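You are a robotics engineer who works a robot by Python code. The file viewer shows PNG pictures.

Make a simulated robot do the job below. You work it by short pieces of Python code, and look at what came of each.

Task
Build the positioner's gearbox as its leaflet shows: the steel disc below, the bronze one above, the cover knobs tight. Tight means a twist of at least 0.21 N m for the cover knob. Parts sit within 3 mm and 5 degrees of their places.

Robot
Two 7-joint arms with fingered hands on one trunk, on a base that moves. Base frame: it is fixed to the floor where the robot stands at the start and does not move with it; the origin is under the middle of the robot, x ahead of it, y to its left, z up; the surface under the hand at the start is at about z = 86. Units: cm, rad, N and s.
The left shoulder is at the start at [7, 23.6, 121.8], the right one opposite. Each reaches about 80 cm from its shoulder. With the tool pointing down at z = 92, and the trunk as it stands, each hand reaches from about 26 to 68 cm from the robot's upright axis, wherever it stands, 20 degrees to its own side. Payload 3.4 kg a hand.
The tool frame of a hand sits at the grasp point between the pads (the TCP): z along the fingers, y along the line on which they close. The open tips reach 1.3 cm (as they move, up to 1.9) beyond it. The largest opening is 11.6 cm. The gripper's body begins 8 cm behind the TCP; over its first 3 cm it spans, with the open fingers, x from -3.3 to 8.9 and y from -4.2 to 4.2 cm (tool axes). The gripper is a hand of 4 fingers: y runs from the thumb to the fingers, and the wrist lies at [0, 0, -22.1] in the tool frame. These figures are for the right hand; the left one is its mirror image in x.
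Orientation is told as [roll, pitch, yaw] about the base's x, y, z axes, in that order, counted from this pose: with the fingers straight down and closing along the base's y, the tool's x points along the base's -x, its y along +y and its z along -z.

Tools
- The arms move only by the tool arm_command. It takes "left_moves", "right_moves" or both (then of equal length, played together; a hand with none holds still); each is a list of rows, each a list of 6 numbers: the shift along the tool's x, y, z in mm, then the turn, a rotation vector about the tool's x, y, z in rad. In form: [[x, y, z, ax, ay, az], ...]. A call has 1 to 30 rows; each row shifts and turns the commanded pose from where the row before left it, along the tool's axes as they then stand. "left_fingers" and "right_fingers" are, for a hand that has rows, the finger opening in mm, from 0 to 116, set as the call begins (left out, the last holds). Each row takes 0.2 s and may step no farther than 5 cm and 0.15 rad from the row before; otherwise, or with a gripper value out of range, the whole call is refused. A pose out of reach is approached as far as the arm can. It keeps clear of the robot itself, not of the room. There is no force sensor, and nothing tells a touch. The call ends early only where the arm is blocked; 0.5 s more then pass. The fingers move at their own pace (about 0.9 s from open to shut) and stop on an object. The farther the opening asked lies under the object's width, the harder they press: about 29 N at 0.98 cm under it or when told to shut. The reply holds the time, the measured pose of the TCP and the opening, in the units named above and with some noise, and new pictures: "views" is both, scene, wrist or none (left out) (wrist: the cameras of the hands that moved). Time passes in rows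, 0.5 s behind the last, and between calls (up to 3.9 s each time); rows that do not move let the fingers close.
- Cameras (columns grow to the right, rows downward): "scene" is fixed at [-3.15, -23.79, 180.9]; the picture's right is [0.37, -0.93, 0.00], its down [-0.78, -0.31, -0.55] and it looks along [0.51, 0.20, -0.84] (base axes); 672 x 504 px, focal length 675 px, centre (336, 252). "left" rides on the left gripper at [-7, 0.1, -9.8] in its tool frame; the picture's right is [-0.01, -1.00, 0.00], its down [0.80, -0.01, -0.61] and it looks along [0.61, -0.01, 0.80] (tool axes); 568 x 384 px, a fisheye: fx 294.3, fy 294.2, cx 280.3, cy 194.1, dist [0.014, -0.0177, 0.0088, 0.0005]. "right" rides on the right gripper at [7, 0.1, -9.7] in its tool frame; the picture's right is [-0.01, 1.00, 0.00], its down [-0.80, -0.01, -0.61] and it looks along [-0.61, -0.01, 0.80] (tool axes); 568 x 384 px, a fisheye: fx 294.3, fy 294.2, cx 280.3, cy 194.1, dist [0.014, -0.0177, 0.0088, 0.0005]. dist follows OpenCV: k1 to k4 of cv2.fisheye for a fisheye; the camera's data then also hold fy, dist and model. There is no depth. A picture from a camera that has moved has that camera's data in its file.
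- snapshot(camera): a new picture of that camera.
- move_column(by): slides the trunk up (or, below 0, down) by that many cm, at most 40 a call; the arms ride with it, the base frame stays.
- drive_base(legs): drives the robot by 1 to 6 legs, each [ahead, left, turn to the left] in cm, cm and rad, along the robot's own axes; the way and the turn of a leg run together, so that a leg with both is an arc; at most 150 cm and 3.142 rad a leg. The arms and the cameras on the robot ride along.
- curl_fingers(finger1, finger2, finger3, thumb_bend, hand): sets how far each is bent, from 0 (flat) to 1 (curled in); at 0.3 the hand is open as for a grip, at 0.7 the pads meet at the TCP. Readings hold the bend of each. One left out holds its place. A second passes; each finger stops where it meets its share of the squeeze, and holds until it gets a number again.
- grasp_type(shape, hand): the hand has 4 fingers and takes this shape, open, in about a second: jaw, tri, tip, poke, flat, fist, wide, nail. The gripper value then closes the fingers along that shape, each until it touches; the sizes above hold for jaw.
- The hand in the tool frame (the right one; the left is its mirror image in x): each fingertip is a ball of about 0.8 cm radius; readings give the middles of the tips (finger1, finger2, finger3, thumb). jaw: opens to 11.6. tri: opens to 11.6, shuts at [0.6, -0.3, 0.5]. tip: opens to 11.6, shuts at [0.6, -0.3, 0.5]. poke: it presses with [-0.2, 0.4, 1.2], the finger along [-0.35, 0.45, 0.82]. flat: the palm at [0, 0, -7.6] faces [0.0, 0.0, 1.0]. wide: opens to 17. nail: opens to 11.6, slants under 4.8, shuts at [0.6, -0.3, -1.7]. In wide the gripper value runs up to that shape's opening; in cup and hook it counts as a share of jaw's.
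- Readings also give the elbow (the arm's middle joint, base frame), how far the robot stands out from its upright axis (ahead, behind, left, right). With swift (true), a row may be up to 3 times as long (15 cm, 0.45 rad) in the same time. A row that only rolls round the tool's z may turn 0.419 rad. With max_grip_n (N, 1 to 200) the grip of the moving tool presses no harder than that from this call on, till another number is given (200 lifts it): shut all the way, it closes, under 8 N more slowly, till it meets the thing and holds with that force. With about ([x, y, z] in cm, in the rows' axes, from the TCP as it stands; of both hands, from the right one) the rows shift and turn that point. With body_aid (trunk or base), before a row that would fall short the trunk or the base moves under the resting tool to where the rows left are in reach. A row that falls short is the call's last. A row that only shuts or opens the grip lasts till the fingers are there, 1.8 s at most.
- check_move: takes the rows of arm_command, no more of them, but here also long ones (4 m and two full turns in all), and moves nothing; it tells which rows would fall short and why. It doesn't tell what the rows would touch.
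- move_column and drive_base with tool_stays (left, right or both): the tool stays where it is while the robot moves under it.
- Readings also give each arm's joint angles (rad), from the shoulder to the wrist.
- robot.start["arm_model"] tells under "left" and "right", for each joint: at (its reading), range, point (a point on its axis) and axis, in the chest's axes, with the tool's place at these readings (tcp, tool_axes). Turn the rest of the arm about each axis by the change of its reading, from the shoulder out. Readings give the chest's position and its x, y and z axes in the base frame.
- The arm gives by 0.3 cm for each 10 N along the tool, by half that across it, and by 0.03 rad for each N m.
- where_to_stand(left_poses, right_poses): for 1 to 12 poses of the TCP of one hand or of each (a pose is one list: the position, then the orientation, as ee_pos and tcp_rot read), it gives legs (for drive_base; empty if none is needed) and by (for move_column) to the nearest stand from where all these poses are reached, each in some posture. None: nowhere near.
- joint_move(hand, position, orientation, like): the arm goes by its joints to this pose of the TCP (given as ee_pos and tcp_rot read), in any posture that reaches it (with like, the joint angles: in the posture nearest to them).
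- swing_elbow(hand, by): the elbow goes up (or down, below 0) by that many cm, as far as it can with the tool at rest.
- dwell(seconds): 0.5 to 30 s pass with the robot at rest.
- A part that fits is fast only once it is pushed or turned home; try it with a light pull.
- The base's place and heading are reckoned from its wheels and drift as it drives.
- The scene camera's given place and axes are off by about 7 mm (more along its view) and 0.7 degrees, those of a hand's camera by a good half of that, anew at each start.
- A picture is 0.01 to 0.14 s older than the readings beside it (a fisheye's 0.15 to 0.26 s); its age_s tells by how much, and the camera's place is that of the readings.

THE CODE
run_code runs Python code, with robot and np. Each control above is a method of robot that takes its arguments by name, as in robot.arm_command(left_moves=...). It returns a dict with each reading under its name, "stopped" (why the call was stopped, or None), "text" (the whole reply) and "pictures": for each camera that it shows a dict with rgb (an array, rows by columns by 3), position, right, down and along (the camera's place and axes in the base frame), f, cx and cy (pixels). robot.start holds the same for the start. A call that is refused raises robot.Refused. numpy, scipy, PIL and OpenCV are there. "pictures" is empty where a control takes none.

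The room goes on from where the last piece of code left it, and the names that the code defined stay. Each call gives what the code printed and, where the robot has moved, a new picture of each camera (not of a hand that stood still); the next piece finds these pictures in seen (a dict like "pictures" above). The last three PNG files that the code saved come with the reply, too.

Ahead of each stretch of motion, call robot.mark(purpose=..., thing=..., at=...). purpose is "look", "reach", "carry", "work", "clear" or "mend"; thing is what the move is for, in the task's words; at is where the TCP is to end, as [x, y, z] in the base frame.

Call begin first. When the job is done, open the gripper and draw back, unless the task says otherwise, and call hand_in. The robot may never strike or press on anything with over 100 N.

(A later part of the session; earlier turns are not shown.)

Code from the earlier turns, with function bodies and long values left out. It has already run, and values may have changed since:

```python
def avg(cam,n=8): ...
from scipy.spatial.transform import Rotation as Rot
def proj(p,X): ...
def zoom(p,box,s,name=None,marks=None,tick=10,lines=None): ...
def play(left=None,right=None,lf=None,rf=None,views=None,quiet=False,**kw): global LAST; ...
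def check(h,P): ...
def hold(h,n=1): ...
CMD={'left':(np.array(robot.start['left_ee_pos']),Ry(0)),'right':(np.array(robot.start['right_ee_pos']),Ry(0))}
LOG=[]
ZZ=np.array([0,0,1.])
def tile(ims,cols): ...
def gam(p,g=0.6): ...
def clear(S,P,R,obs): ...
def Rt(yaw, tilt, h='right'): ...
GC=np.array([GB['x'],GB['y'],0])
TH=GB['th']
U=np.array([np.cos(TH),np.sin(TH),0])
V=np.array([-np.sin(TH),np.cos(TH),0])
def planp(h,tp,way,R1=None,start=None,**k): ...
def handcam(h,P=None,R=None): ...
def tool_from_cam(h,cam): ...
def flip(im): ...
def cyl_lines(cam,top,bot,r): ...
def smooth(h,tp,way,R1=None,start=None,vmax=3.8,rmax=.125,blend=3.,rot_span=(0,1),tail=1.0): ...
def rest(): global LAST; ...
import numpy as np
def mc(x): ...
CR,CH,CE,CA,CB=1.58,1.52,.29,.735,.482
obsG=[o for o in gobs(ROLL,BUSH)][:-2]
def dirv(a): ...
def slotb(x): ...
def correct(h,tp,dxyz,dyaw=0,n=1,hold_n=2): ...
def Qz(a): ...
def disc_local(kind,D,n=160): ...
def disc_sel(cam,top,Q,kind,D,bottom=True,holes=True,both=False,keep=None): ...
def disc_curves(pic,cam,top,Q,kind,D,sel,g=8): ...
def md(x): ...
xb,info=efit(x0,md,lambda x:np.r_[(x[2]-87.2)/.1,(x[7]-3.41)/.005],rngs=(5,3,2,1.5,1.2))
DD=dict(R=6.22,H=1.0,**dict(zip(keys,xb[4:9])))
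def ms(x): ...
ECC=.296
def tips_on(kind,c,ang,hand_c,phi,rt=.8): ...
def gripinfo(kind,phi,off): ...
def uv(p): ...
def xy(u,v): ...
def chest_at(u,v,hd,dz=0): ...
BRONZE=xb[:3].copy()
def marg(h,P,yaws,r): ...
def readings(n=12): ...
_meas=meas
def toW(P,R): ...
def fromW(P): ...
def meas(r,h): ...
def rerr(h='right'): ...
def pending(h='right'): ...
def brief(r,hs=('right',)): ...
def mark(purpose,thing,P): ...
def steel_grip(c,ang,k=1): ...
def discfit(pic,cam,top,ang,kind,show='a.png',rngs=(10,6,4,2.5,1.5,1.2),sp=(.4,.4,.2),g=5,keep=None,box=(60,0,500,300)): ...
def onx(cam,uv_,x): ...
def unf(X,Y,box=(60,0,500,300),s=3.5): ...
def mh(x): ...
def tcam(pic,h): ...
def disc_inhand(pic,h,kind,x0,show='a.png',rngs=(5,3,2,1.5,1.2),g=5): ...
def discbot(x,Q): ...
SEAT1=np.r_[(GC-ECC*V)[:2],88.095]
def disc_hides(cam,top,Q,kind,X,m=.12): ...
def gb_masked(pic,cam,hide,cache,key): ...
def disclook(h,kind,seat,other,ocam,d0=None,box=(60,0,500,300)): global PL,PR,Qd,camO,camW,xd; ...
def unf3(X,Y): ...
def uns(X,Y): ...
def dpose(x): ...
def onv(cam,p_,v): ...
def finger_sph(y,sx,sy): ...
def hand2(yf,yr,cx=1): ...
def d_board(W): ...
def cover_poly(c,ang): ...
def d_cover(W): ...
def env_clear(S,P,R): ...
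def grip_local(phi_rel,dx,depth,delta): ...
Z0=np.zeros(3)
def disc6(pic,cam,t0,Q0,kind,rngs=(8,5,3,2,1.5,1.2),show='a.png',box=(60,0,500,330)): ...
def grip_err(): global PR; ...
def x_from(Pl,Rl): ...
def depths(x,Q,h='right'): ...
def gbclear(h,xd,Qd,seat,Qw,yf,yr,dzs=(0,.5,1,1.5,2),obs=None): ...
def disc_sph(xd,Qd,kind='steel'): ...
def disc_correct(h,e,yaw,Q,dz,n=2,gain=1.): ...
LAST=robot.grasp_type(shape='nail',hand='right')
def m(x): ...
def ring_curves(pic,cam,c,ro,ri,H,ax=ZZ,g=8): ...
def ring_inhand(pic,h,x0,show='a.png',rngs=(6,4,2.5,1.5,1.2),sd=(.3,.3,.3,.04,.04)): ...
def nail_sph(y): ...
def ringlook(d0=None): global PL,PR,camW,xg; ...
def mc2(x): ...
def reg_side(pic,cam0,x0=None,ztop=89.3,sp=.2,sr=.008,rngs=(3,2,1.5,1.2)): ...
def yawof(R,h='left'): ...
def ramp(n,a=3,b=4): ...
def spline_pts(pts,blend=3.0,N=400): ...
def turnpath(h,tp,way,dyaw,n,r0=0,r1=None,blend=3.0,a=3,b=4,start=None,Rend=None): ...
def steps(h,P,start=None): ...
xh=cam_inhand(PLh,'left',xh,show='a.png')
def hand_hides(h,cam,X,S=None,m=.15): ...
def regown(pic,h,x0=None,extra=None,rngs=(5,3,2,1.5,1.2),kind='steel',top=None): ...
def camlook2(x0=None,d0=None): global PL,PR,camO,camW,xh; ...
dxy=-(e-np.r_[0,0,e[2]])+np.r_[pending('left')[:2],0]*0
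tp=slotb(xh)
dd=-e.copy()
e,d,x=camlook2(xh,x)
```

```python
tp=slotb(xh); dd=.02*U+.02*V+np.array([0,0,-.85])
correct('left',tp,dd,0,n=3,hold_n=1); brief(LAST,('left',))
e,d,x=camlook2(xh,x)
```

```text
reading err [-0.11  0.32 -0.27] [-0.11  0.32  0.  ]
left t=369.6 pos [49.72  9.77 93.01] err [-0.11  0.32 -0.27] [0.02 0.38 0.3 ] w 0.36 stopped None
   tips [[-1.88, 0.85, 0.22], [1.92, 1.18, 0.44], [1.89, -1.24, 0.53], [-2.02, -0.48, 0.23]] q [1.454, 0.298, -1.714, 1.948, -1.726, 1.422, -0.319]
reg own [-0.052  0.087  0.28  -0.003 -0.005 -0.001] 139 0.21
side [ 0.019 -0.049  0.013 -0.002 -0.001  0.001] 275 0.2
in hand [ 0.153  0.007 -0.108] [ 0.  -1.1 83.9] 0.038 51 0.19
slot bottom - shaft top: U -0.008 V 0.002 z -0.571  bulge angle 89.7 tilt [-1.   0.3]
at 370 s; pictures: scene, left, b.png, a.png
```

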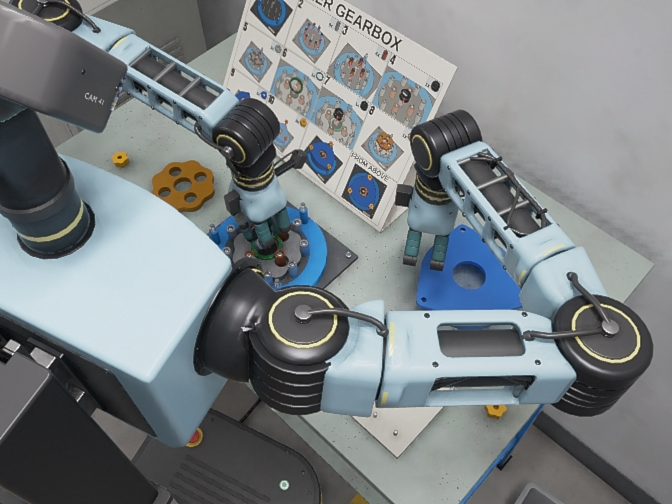

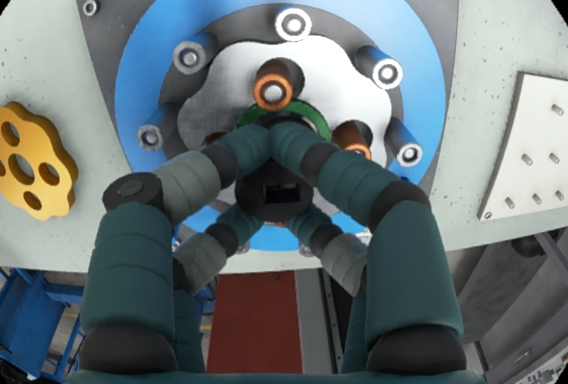

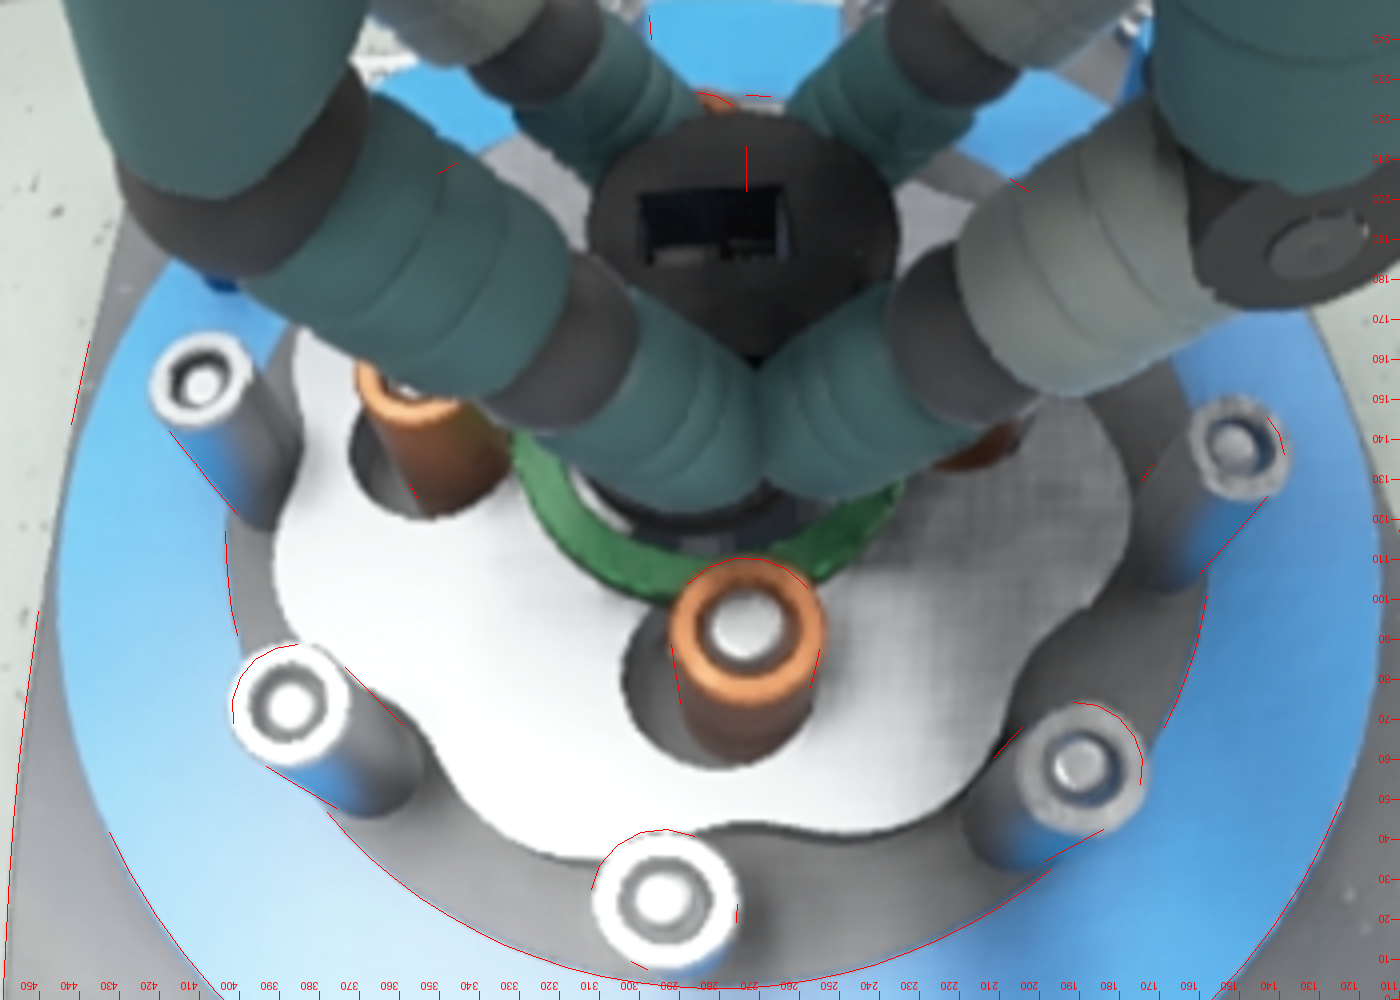

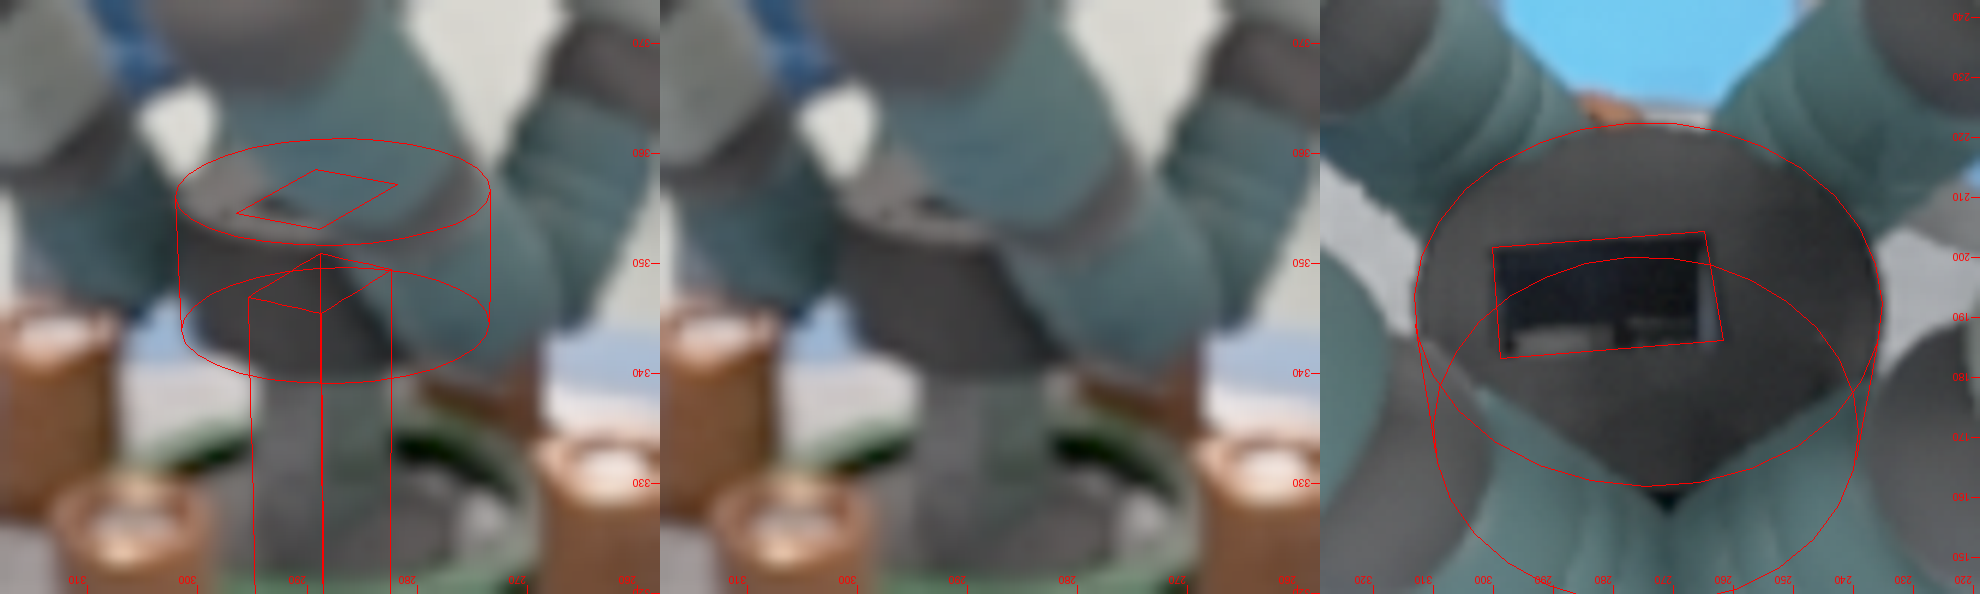

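```python
Pf,Rf=tool_from_cam('left',camW); T=np.array(LAST['left_fingertips'])
def links(t):
    sy=np.sign(t[1]); d=np.array([0,sy*np.sin(np.radians(48)),-np.cos(np.radians(48))])
    return np.array([np.r_[t+d*s,.8+.03*s] for s in np.linspace(0,3,10)])
S=np.vstack([links(t) for t in T]); Sp=hand2((.7,.7),(1.2,1.2),-1)
BO=[o for o in obsG if abs(o[2]-.78)<1e-6]; BO=[[o[0],o[1],.78,91.15] for o in BO]
for dz in (1,1.3,1.5,1.7,1.9,2.1,2.26):
    print(dz,[round(clear(S[10*k:10*k+10],Pf-dz*ZZ,Rf,BO),2) for k in range(4)], round(clear(Sp,Pf-dz*ZZ,Rf,BO),2), round(clear(hand2((1.9,1.9),(1.9,1.9),-1),Pf-dz*ZZ,Rf,BO),2))
print(Sp[:14].round(2))
```

```text
1 [np.float64(0.44), np.float64(0.86), np.float64(0.28), np.float64(0.29)] 0.18 0.44
1.3 [np.float64(0.24), np.float64(0.67), np.float64(0.14), np.float64(0.06)] 0.02 0.32
1.5 [np.float64(0.14), np.float64(0.55), np.float64(0.09), np.float64(-0.07)] -0.04 0.2
1.7 [np.float64(0.07), np.float64(0.43), np.float64(0.08), np.float64(-0.16)] -0.04 0.11
1.9 [np.float64(0.04), np.float64(0.32), np.float64(0.08), np.float64(-0.19)] -0.04 0.06
2.1 [np.float64(0.04), np.float64(0.21), np.float64(0.08), np.float64(-0.19)] -0.04 -0.04
2.26 [np.float64(0.04), np.float64(0.13), np.float64(0.08), np.float64(-0.19)] -0.04 -0.1
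[[-1.9   0.7   0.52  0.8 ]
 [-1.9   1.05  0.13  0.85]
 [-1.9   1.4  -0.26  0.9 ]
 [-1.9   1.75 -0.65  0.95]
 [-1.9   2.11 -1.04  1.  ]
 [-1.9   2.46 -1.43  1.05]
 [-1.9   2.81 -1.82  1.1 ]
 [-1.9   3.16 -2.21  1.15]
 [-1.9   3.51 -2.6   1.2 ]
 [-1.9   3.36 -3.7   1.21]
 [-1.9   3.21 -4.8   1.22]
 [-1.9   3.05 -5.9   1.23]
 [-1.9   2.9  -7.    1.24]
 [-1.9   2.75 -8.1   1.25]]
at 370 s; pictures: none, as the robot has not moved
```

```python
P=planp('left',Z0,[CMD['left'][0]+[0,0,-1.55]],n=4); r=play(left=P+[P[-1]],quiet=True); print(r['left_fingertips'],rerr('left').round(2))
mark('clear','second cam',CMD['left'][0])
r=play(left=hold('left',2),lf=21,quiet=True); rest(); brief(LAST,('left',))
PR=avg('right',6); PL=avg('left',4); c=proj(camO,GC+90.5*ZZ).astype(int); q=dict(PR,rgb=gam(PR,.6)); box=(c[0]-40,c[1]-30,c[0]+40,c[1]+30)
CAM2=GC+.32*V+89.62*ZZ
tile([flip(zoom(q,box,10,lines=cyl_lines(camO,CAM2+CH*ZZ,CAM2,CR))),flip(zoom(q,box,10))],2).save('a.png')
```

```text
[[-1.88, 0.85, 0.22], [1.92, 1.18, 0.44], [1.89, -1.24, 0.53], [-2.02, -0.48, 0.23]] [-0.05  0.4  -0.04]
left t=372.8 pos [49.78  9.8  91.67] err [-0.05  0.35 -0.06] [-0.12  0.26  0.24] w 2.01 stopped None
   tips [[-1.9, 1.89, 0.46], [1.89, 1.94, 0.5], [1.82, -1.92, 0.51], [-1.9, -1.93, 0.47]] q [1.431, 0.29, -1.742, 1.93, -1.759, 1.396, -0.319]
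at 373 s; pictures: scene, left, a.png
```

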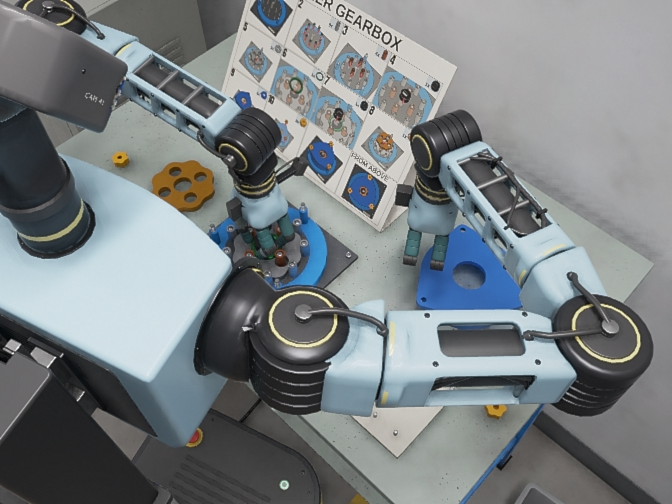

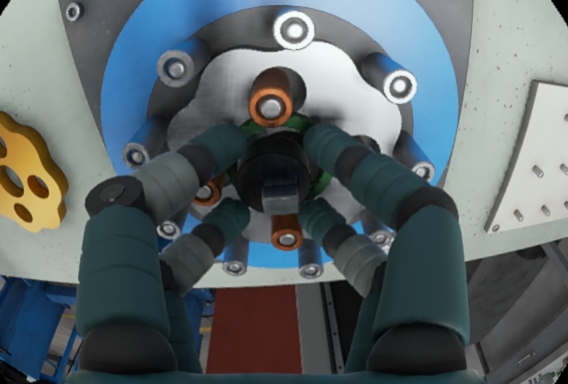

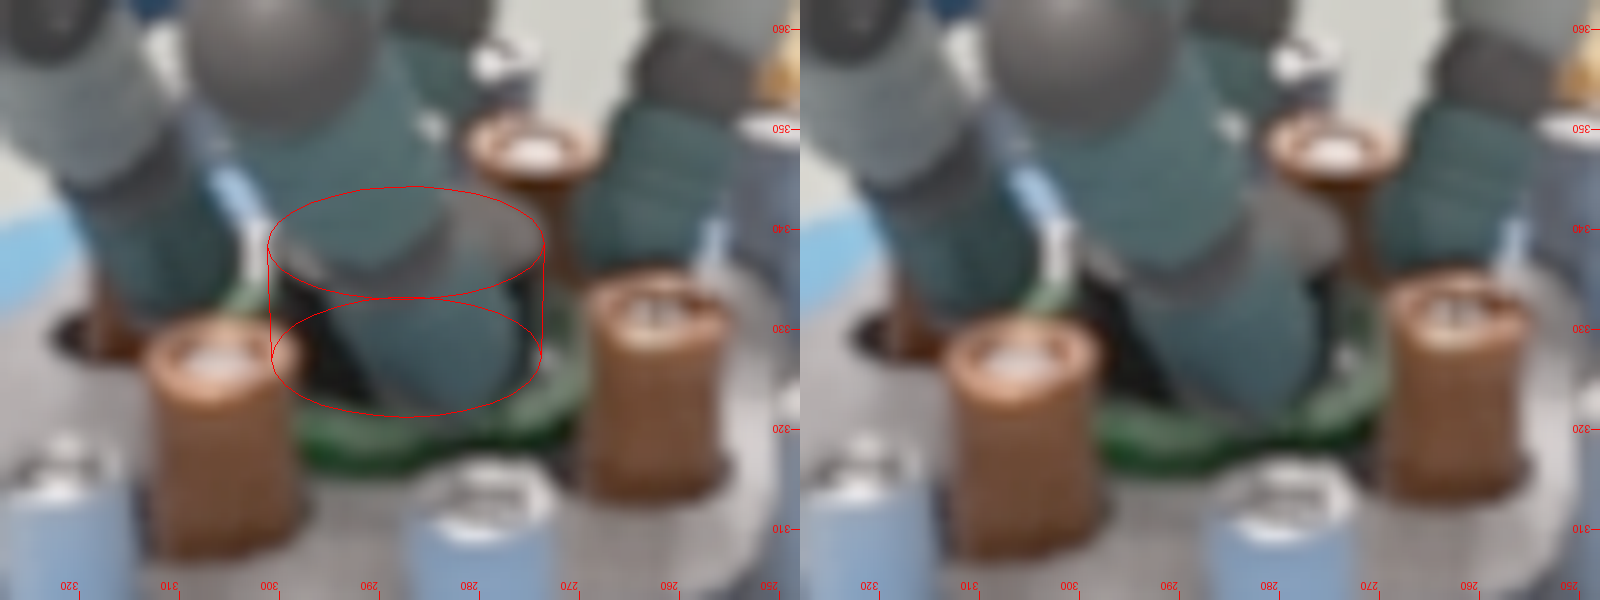

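```python
for i,r in enumerate(LOG):
    if r['right_shape']=='wide':
        T=np.array(r['right_fingertips']); P,R=_meas(r,'right'); W=P+T@R.T
        print(i,r['clock'],r['right_ee_pos'],np.round(r['right_tcp_rot'],2),r['right_grip_width'],'ty',T[:,1],'tz',T[:,2],'tx',T[:,0],'Wz',W[:,2].round(2))
```

```text
138 274.3 [72.98, -22.98, 88.1] [ 0.   -0.   -0.08] 13.15 ty [ 7.5   7.48 -7.57 -7.49] tz [ 0.01 -0.02  0.03  0.02] tx [ 1.94 -1.89 -1.92  1.81] Wz [88.1  88.13 88.06 88.07]
139 275.5 [73.12, -22.85, 87.58] [ 0.   -0.   -0.08] 13.15 ty [ 7.5   7.48 -7.57 -7.49] tz [ 0.01 -0.02  0.03  0.02] tx [ 1.94 -1.89 -1.92  1.81] Wz [87.58 87.62 87.54 87.54]
140 277.9 [73.11, -22.88, 87.62] [-0.   -0.   -0.08] 9.37 ty [ 4.85  6.26 -6.11 -4.86] tz [0.54 0.68 0.58 0.5 ] tx [ 1.94 -1.88 -1.84  1.91] Wz [87.07 86.94 87.05 87.12]
141 279.6 [73.2, -22.81, 89.04] [ 0.    0.   -0.08] 9.35 ty [ 4.85  6.11 -6.11 -4.86] tz [0.54 0.54 0.58 0.5 ] tx [ 1.94 -1.88 -1.84  1.91] Wz [88.51 88.5  88.45 88.54]
142 287.9 [49.43, 11.12, 93.66] [ 0.   -0.04 -1.61] 0.01 ty [ 0.36  0.59 -0.51 -0.52] tz [0.54 0.61 0.53 0.4 ] tx [ 1.9  -1.92 -1.97  1.74] Wz [93.06 93.12 93.2  93.2 ]
143 293.5 [57.4, -18.37, 101.6] [ 0.    0.   -0.13] 13.17 ty [ 7.48  7.58 -7.46 -7.48] tz [-0.06 -0.01  0.02  0.01] tx [ 1.88 -1.92 -1.9   1.88] Wz [101.66 101.61 101.58 101.59]
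144 296.9 [63.62, -13.4, 91.62] [-0.11  0.21  0.82] 13.17 ty [ 7.48  7.58 -7.46 -7.48] tz [-0.06 -0.01  0.02  0.01] tx [ 1.88 -1.92 -1.9   1.88] Wz [91.28 90.44 91.99 92.78]
145 298.4 [64.47, -13.17, 89.3] [-0.1   0.2   0.83] 13.17 ty [ 7.48  7.58 -7.46 -7.48] tz [-0.06 -0.01  0.02  0.01] tx [ 1.88 -1.92 -1.9   1.88] Wz [88.97 88.14 89.66 90.44]
146 301.4 [64.62, -12.93, 89.13] [-0.1   0.2   0.83] 9.05 ty [ 5.28  6.17 -6.16 -4.81] tz [0.46 0.69 0.45 0.41] tx [ 1.85 -1.95 -1.91  1.76] Wz [88.52 87.45 88.93 89.56]
147 303.3 [64.09, -14.06, 90.71] [-0.11  0.21  0.83] 9.05 ty [ 5.28  6.09 -6.02 -4.77] tz [0.46 0.59 0.5  0.36] tx [ 1.85 -1.82 -1.92  1.87] Wz [90.1  89.13 90.45 91.24]
148 307.2 [55.17, -14.48, 93.23] [-0.   -0.18  0.43] 9.04 ty [ 5.28  6.09 -6.02 -4.79] tz [0.46 0.59 0.5  0.34] tx [ 1.85 -1.82 -1.92  1.98] Wz [92.42 92.95 93.12 92.56]
149 313.5 [49.91, 10.75, 93.1] [-0.   -0.19 -2.27] 9.04 ty [ 5.11  6.09 -6.02 -4.82] tz [0.54 0.59 0.5  0.37] tx [ 1.92 -1.82 -1.92  1.95] Wz [92.2  92.85 92.98 92.38]
150 315.2 [50.16, 10.68, 92.45] [ 0.   -0.2  -2.28] 9.03 ty [ 5.11  6.09 -6.02 -4.82] tz [0.54 0.59 0.5  0.37] tx [ 1.92 -1.82 -1.92  1.95] Wz [91.56 92.25 92.32 91.69]
151 317.4 [50.14, 10.53, 91.56] [ 0.   -0.2  -2.28] 9.03 ty [ 5.11  6.09 -6.02 -4.82] tz [0.54 0.59 0.5  0.37] tx [ 1.92 -1.82 -1.92  1.95] Wz [90.66 91.35 91.44 90.81]
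152 319.7 [50.15, 10.58, 90.22] [ 0.   -0.2  -2.28] 9.03 ty [ 5.11  6.09 -6.02 -4.82] tz [0.54 0.59 0.5  0.37] tx [ 1.92 -1.82 -1.92  1.95] Wz [89.32 90.01 90.1  89.47]
153 322.2 [50.16, 10.6, 90.17] [ 0.   -0.2  -2.28] 11.48 ty [ 6.48  6.59 -6.62 -6.6 ] tz [0.44 0.4  0.54 0.45] tx [ 1.89 -1.89 -1.93  1.91] Wz [89.37 90.16 90.02 89.34]
154 324.3 [50.22, 10.6, 96.74] [ 0.   -0.2  -2.28] 11.51 ty [ 6.51  6.59 -6.62 -6.61] tz [0.51 0.4  0.54 0.49] tx [ 1.87 -1.89 -1.93  1.77] Wz [95.87 96.72 96.59 95.91]
at 373 s; pictures: none, as the robot has not moved
```

```python
for phi in range(-10,350,40):
    for off in(.9,1.1,1.3):
        T,cl,cp,dx=gripinfo('bronze',np.radians(phi),off)
        print(phi,off,'y',T[:,1].round(2),'n',T[:,2].round(0),'roll %.2f post %.2f disc x %.2f'%(cl,cp,dx))
print(xb, uv(BRONZE), SEAT1, ECC, DD)
```

```text
-10 0.9 y [ 5.77 -5.38  6.47 -5.96] n [ 14.  50.  -6. -30.] roll 0.22 post 1.17 disc x -0.95
-10 1.1 y [ 5.71 -5.14  6.48 -6.08] n [ 18.  45.  -2. -30.] roll 0.36 post 1.25 disc x -1.15
-10 1.3 y [ 5.64 -4.99  6.48 -6.19] n [ 22.  28.   3. -26.] roll 0.13 post 1.34 disc x -1.35
30 0.9 y [ 5.92 -5.83  6.41 -5.93] n [16. 39. -3. 10.] roll 0.22 post 0.19 disc x -0.75
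30 1.1 y [ 5.86 -5.67  6.41 -5.9 ] n [20. 44.  2.  5.] roll 0.38 post 0.07 disc x -0.95
30 1.3 y [ 5.78 -5.44  6.4  -5.91] n [ 25.  50.   6. -10.] roll 0.18 post -0.01 disc x -1.15
70 0.9 y [ 6.03 -6.03  6.31 -6.15] n [19. 27.  1.  8.] roll 0.22 post 0.08 disc x -0.62
70 1.1 y [ 5.95 -5.91  6.3  -6.12] n [24. 32.  5. 11.] roll 0.38 post 0.19 disc x -0.82
70 1.3 y [ 5.86 -5.79  6.27 -6.08] n [28. 37.  9. 14.] roll 0.18 post 0.33 disc x -1.02
110 0.9 y [ 6.03 -6.03  6.15 -6.31] n [27. 19.  8.  1.] roll 0.22 post 0.73 disc x -0.62
110 1.1 y [ 5.91 -5.95  6.12 -6.3 ] n [32. 24. 11.  5.] roll 0.38 post 0.91 disc x -0.82
110 1.3 y [ 5.79 -5.86  6.08 -6.27] n [37. 28. 14.  9.] roll 0.18 post 1.10 disc x -1.02
150 0.9 y [ 5.83 -5.92  5.93 -6.41] n [39. 16. 10. -3.] roll 0.22 post 1.05 disc x -0.75
150 1.1 y [ 5.67 -5.86  5.9  -6.41] n [44. 20.  5.  2.] roll 0.38 post 1.01 disc x -0.95
150 1.3 y [ 5.44 -5.78  5.91 -6.4 ] n [ 50.  25. -10.   6.] roll 0.18 post 0.94 disc x -1.15
190 0.9 y [ 5.38 -5.77  5.96 -6.47] n [ 50.  14. -30.  -6.] roll 0.22 post -0.05 disc x -0.95
190 1.1 y [ 5.14 -5.71  6.08 -6.48] n [ 45.  18. -30.  -2.] roll 0.36 post 0.00 disc x -1.15
190 1.3 y [ 4.99 -5.64  6.19 -6.48] n [ 28.  22. -26.   3.] roll 0.13 post 0.09 disc x -1.35
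230 0.9 y [ 5.19 -5.58  6.29 -6.5 ] n [ 11.  11. -24.  -9.] roll 0.23 post 0.61 disc x -1.13
230 1.1 y [ 5.16 -5.54  6.37 -6.52] n [ 10.  16. -20.  -5.] roll 0.38 post 0.79 disc x -1.33
230 1.3 y [ 5.12 -5.47  6.43 -6.53] n [ 11.  20. -16.  -1.] roll 0.18 post 0.97 disc x -1.53
270 0.9 y [ 5.38 -5.38  6.45 -6.45] n [  9.   9. -15. -15.] roll 0.24 post 0.36 disc x -1.20
270 1.1 y [ 5.35 -5.35  6.5  -6.5 ] n [ 12.  12. -11. -11.] roll 0.38 post 0.22 disc x -1.40
270 1.3 y [ 5.3  -5.3   6.53 -6.53] n [16. 16. -7. -7.] roll 0.19 post 0.11 disc x -1.60
310 0.9 y [ 5.58 -5.19  6.5  -6.29] n [ 11.  11.  -9. -24.] roll 0.23 post 1.00 disc x -1.13
310 1.1 y [ 5.54 -5.16  6.52 -6.37] n [ 16.  10.  -5. -20.] roll 0.38 post 1.03 disc x -1.33
310 1.3 y [ 5.47 -5.12  6.53 -6.43] n [ 20.  11.  -1. -16.] roll 0.18 post 0.87 disc x -1.53
[57.83398713 29.70505594 87.26192704 -0.67881188  0.29558223  0.77102194  1.62557863  3.41044118  1.14608853] [41.84265527 49.7629643 ] [49.32241179  9.34380636 88.095     ] 0.296 {'R': 6.22, 'H': 1.1, 'e': np.float64(0.2955822338598403), 'rr': np.float64(0.7710219435181215), 'rc': np.float64(1.6255786260955682), 'Rh': np.float64(3.410441175463649), 'rh': np.float64(1.14608853120175)}
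at 373 s; pictures: none, as the robot has not moved
```

```python
SEAT2=GC.copy()+ (0.296+.0)*V; SEAT2[2]=89.75
angb=np.degrees(xb[3]-TH); print(angb)
phiw=310+angb; HC=BRONZE+1.33*dirv(np.radians(phiw)+TH)
Rp=Rt(phiw-360,0); print(yawof(Rp), (Rp.T@(BRONZE-HC)).round(2))
OFFL=np.array([-.08,.38,-.05])
Pup=planp('left',Z0,[CMD['left'][0]+[0,0,4.6]],n=4); print(steps('left',Pup))
hv=HC.copy(); hv[2]=89.8; hv-=OFFL
st=Pup[-1]; mid=hv.copy(); mid[2]=96.3
P2=turnpath('left',Z0,[mid-2*V,hv],np.radians(yawof(Rp)-yawof(st[1])),14,r0=0,r1=11,blend=5,start=st,Rend=Rp)
print(steps('left',P2,st))
S=hand2((7.2,7.2),(7.2,7.2),-1)
for k,(p,R) in enumerate(P2): print(k,np.round(uv(p),1),round(p[2],1),round(yawof(R)),env_clear(S,p,R).round(1),round(clear(S,p,R,obsG),1))
print(check('left',Pup+P2))
for dz in (0,):
    Pl,Rl=grip_local(np.radians(310),1.9-1.33,.35,0); Rl=Rl@np.diag([-1.,-1,1]); xd0=x_from(Pl,Rl); print(xd0[:3].round(2),np.degrees(xd0[3:]).round(1))
    Qd0=Rl.T
    for yy in (((5.54,5.16),(6.52,6.37)),((6.6,6.6),(6.6,6.6)),((6.9,6.9),(6.9,6.9))):
        print(gbclear('left',xd0,Qd0,SEAT2,Qz(TH),*yy), gbclear('left',xd0,Qd0,SEAT2,Qz(TH),yy[0][::-1],yy[1][::-1]))
```

```text
-16.137721388920234
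-66.13772138892021 [ 1.33 -0.    0.  ]
(np.float64(1.5593220338983116), np.float64(0.0))
(np.float64(2.2591921635686623), np.float64(0.11548141763218975))
0 [42.3 28.4] 96.3 -8 [15.8 18.5  9.2] 3.0
1 [42.3 29.5] 96.3 -13 [15.3 19.7  9.2] 3.3
2 [42.3 31.4] 96.3 -20 [14.6 21.7  9.2] 4.1
3 [42.4 33.6] 96.3 -26 [14.  24.   9.2] 4.1
4 [42.4 35.9] 96.3 -33 [13.4 26.5  9.2] 4.0
5 [42.5 38.2] 96.3 -40 [12.9 29.   9.2] 2.9
6 [42.5 40.4] 96.3 -46 [12.5 31.5  9.2] 2.8
7 [42.5 42.7] 96.2 -53 [12.1 33.1  9. ] 2.6
8 [42.6 44.8] 95.5 -60 [11.4 34.3  8.3] 3.7
9 [42.6 46.5] 94.0 -64 [10.6 35.1  6.8] 5.2
10 [42.6 47.4] 92.3 -66 [ 9.7 35.3  5.1] 5.9
11 [42.6 47.9] 90.9 -66 [ 9.  35.3  3.8] 6.3
12 [42.6 48.1] 90.1 -66 [ 8.7 35.3  3. ] 6.6
13 [42.6 48.2] 89.8 -66 [ 8.6 35.3  2.7] 6.7
every row is in reach
left fingertips at the last pose, as now bent (base frame): [[59.7, 27.1, 89.3], [59.6, 30.9, 89.3], [55.8, 30.8, 89.3], [55.9, 27.0, 89.3]]
[ 1.33 -0.    0.2 ] [  0.   0. 130.]
(np.float64(0.019999999999999796), [0.33, 0.38, 0.43, 0.65, 0.99]) (np.float64(0.019999999999999796), [0.33, 0.39, 0.44, 0.66, 1.0])
(np.float64(0.019999999999999796), [0.17, 0.17, 0.2, 0.43, 0.52]) (np.float64(0.019999999999999796), [0.17, 0.17, 0.2, 0.43, 0.52])
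(np.float64(-0.15400000000000058), [-0.13, -0.13, -0.08, 0.21, 0.22]) (np.float64(-0.15400000000000058), [-0.13, -0.13, -0.08, 0.21, 0.22])
at 373 s; pictures: scene
```

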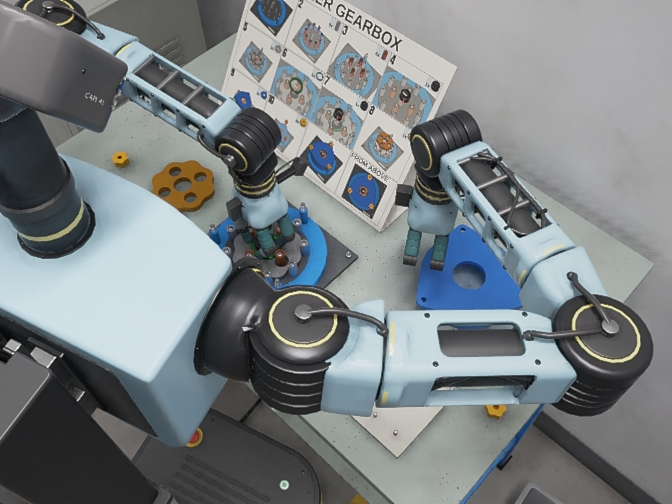

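```python
mark('clear','second cam',Pup[-1][0]); play(left=Pup,quiet=True)
mark('reach','bronze disc',P2[-1][0]+[0,0,-2.6])
r=robot.grasp_type(shape='wide',hand='left'); LAST=r
r=play(left=P2,lf=127,quiet=True,max_grip_n=200); rest(); brief(LAST,('left',))
PL=avg('left',5); cam=handcam('left',*meas(LAST,'left'))
PR=avg('right',6); c=proj(camO,GC+90.5*ZZ).astype(int); q=dict(PR,rgb=gam(PR,.6)); box=(c[0]-40,c[1]-30,c[0]+40,c[1]+30)
tile([flip(zoom(q,box,10,lines=cyl_lines(camO,CAM2+CH*ZZ,CAM2,CR))),flip(zoom(q,box,10))],2).save('b.png')
res=discfit(PL,cam,BRONZE,xb[3],'bronze'); print(res)
```

```text
left t=379.3 pos [57.71 28.46 89.69] err [-0.23  0.46 -0.16] [-0.17 -0.23  0.43] w 12.64 stopped None
   tips [[-1.9, 7.07, 0.15], [1.93, 7.1, 0.22], [1.88, -7.24, 0.2], [-1.92, -7.24, 0.19]] q [1.424, 0.911, -1.772, 2.042, -1.784, 1.312, -1.861]
disc fit [-0.019  0.082 -0.199  0.004] 270 0.2
(array([57.81543186, 29.78667982, 87.06253228]), np.float64(-0.6749993364483072))
at 379 s; pictures: scene, left, b.png, a.png
```

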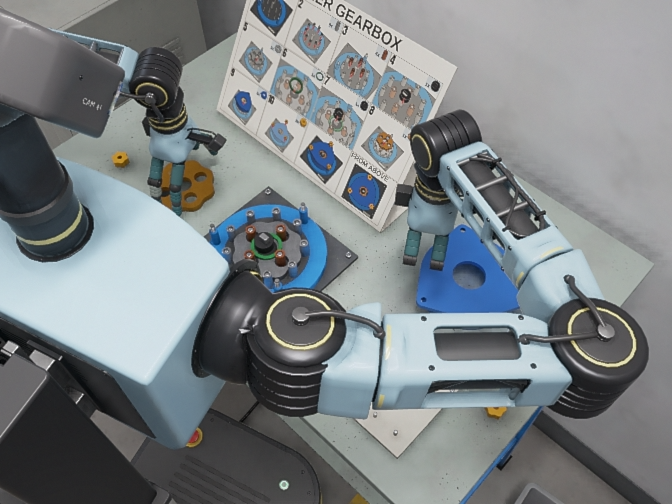

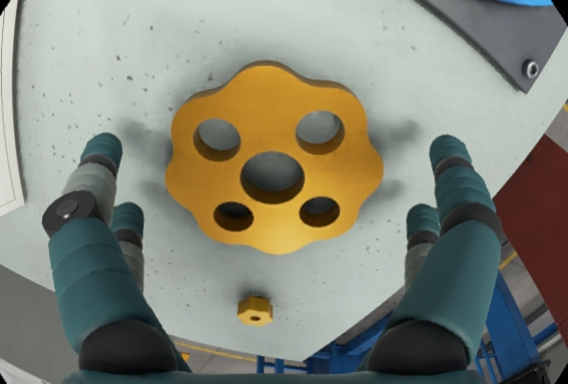

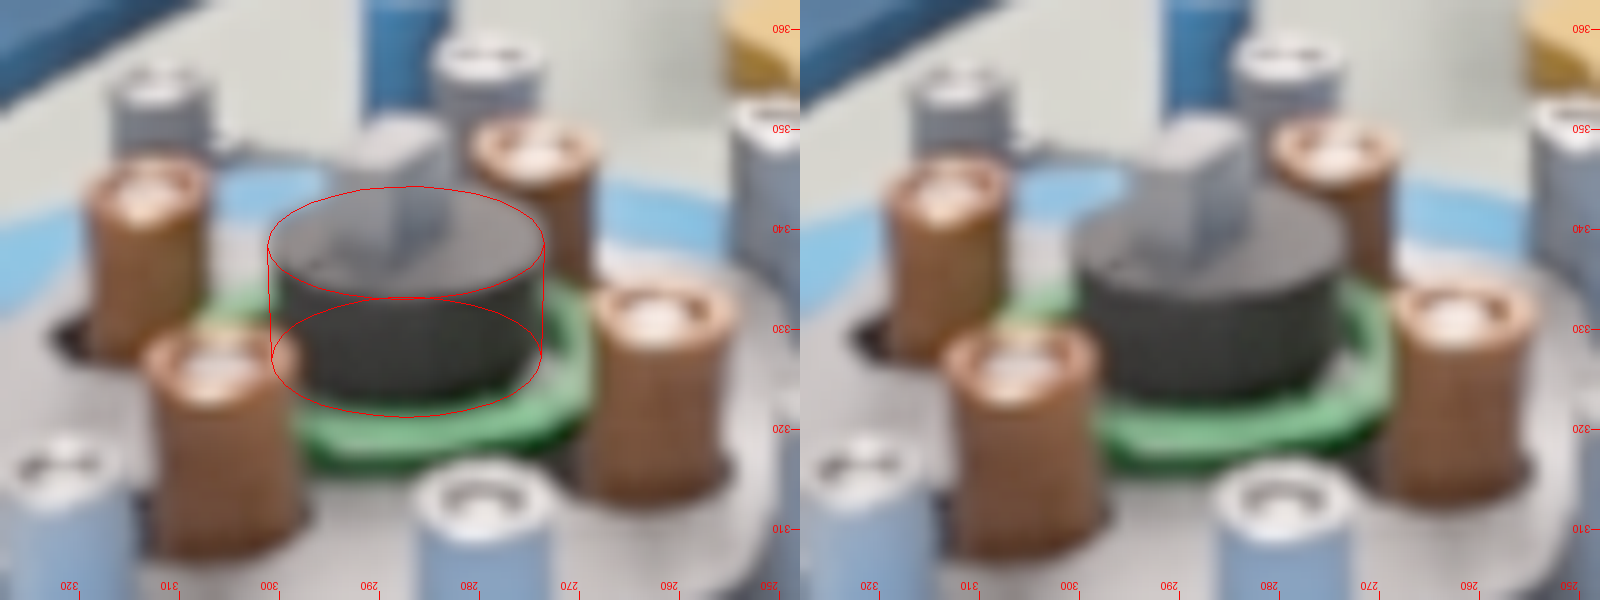

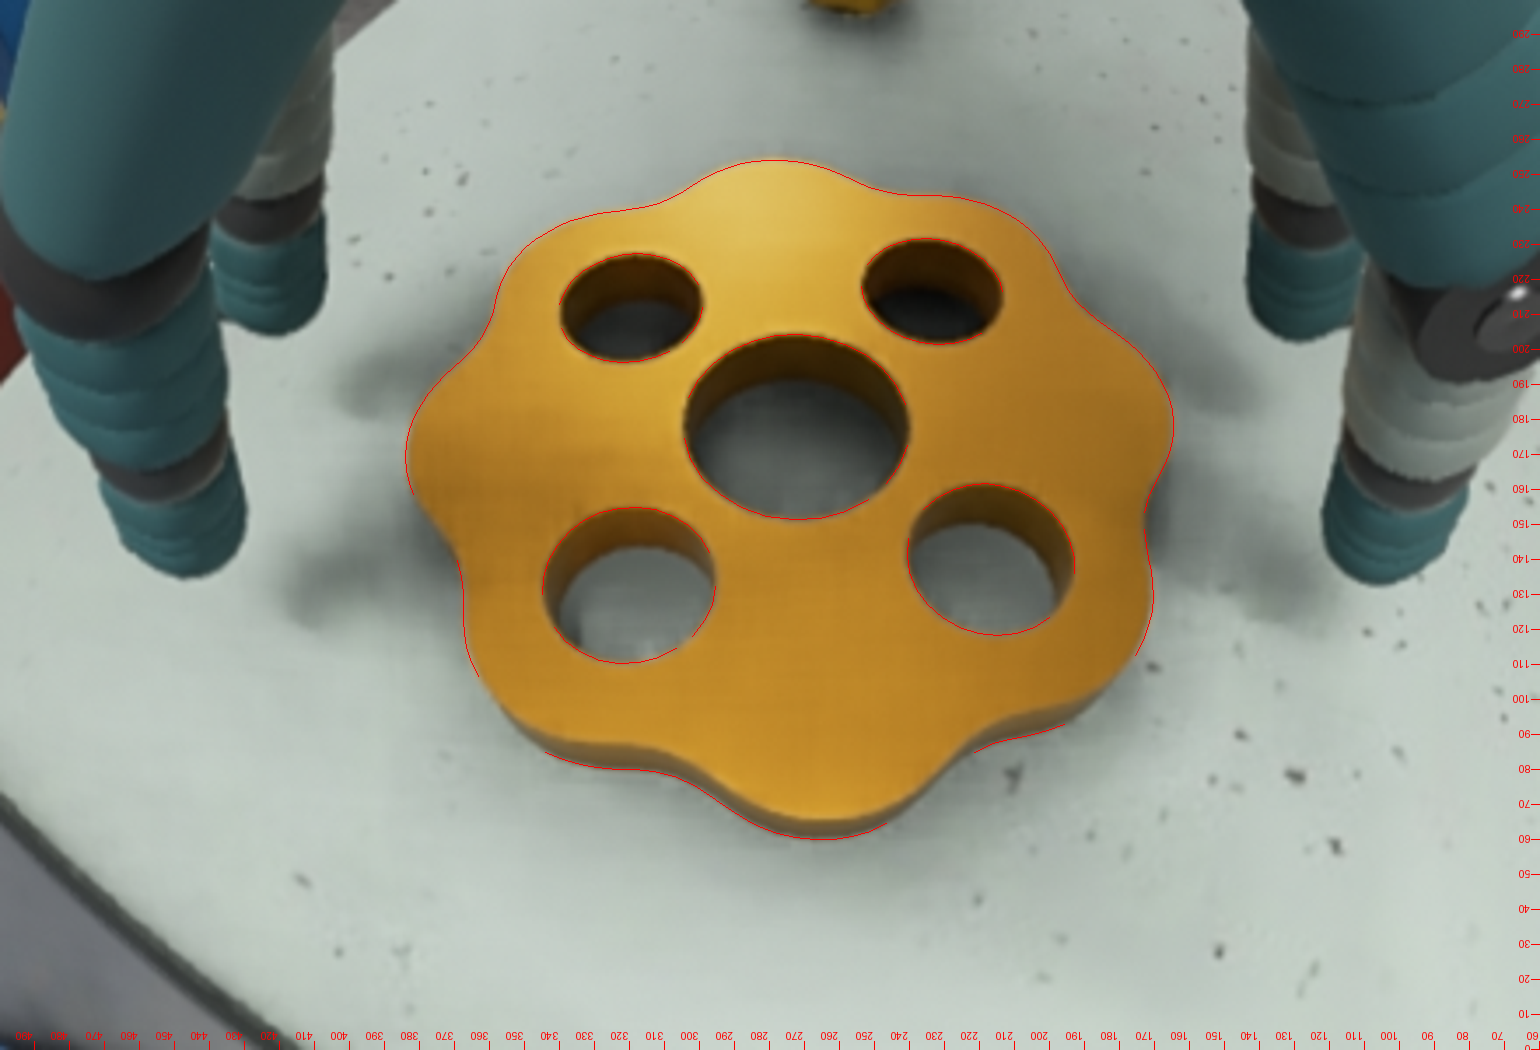

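```python
x0=xd0.copy(); x0[2]=2.6
xd,Qd=disc_inhand(PL,'left','bronze',x0,show=None)
print('depths',depths(xd,Qd,'left'))
# wanted: tips on the table, pressed
def goal_from(xd,Qd,xg,h='left'):
    "commanded pose that brings the disc to the in-hand parameters xg"
    F=np.diag([1.,-1,-1]); Qg=Rot.from_rotvec([xg[3],xg[4],0]).as_matrix()@Qz(xg[5])@F
    p,R=CMD[h]; top=p+R@xd[:3]; Qw=R@Qd; R1=Qw@Qg.T; return top-R1@xg[:3],R1
xg=np.array([1.33,0,0.22-.3-.35,0,0,np.radians(130)])
pg,Rg=goal_from(xd,Qd,xg); print(pg-CMD['left'][0],np.degrees(Rot.from_matrix(Rg@CMD['left'][1].T).as_rotvec()))
```

```text
disc in hand [1.338 0.127 2.635] [  0.27   0.38 130.22] 269 0.19
depths [-2.54 -2.44 -2.4  -2.43]
[ 0.12013212  0.01360239 -3.0737404 ] [ 0.37282385  0.27553964 -0.2151771 ]
at 379 s; pictures: none, as the robot has not moved
```

```python
P=smooth('left',Z0,[pg],Rg,vmax=1.0); print(len(P))
r=play(left=P,quiet=True); rest(); brief(LAST,('left',))
PL=avg('left',5); x0=xd.copy(); x0[2]=-.15; x0[1]=0
xd,Qd=disc_inhand(PL,'left','bronze',x0); print('depths',depths(xd,Qd,'left'))
```

```text
5
left t=381.1 pos [57.97 28.31 86.66] err [-0.09  0.3  -0.12] [-0.15 -0.16  0.07] w 12.72 stopped None
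   tips [[-1.94, 7.18, 0.15], [1.88, 7.07, 0.11], [1.88, -7.24, 0.2], [-1.92, -7.24, 0.19]] q [1.372, 0.876, -1.803, 1.983, -1.831, 1.264, -1.874]
disc in hand [ 1.323 -0.021 -0.336] [ -0.07   0.08 129.73] 273 0.2
depths [0.49 0.45 0.53 0.51]
at 381 s; pictures: scene, left, a.png
```

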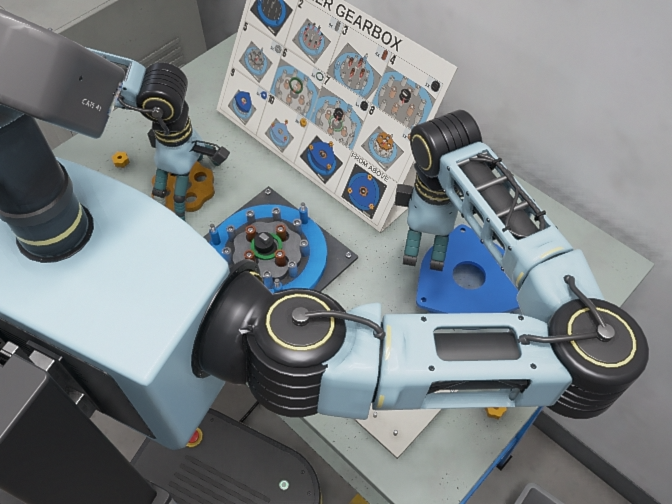

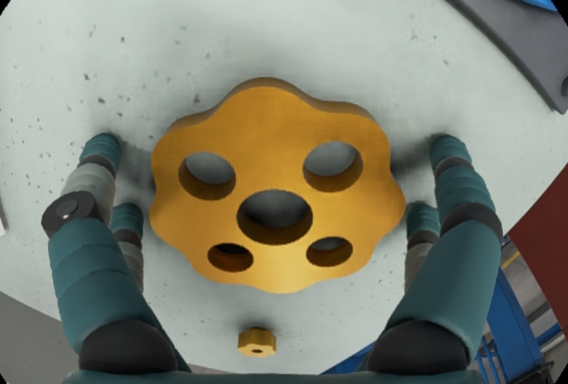

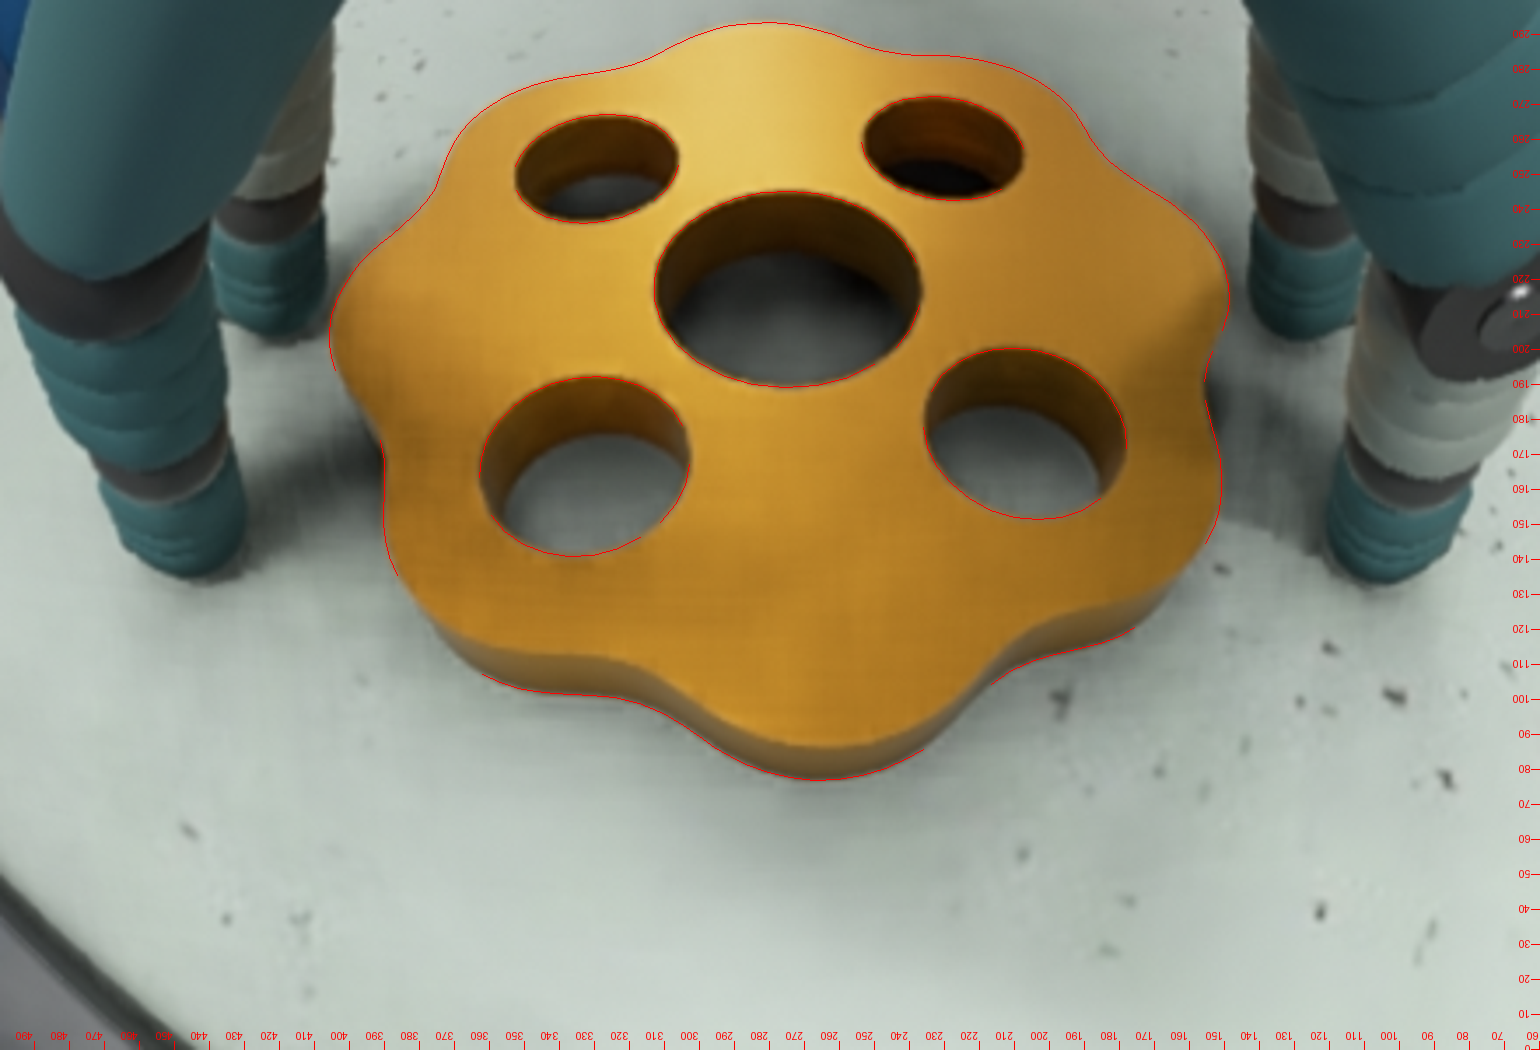

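```python
P=planp('left',Z0,[CMD['left'][0]+[0,0,-.3]],n=1); play(left=P,quiet=True)
r=play(left=hold('left',2),lf=0,max_grip_n=200,quiet=True); rest(); brief(LAST,('left',))
PL=avg('left',5); xd,Qd=disc_inhand(PL,'left','bronze',xd); print('depths',depths(xd,Qd,'left'))
```

```text
left t=383.2 pos [58.1  28.24 87.33] err [0.04 0.23 0.85] [-1.06 -0.69 -0.16] w 10.36 stopped None
   tips [[-1.82, 5.15, 0.78], [1.94, 5.79, 0.56], [1.89, -5.84, 0.65], [-1.92, -5.09, 0.6]] q [1.375, 0.885, -1.792, 1.984, -1.826, 1.255, -1.885]
disc in hand [ 1.137  0.009 -0.459] [  0.37   2.7  130.42] 51 0.44
depths [1.06 1.02 1.18 0.95]
at 383 s; pictures: scene, left, a.png
```

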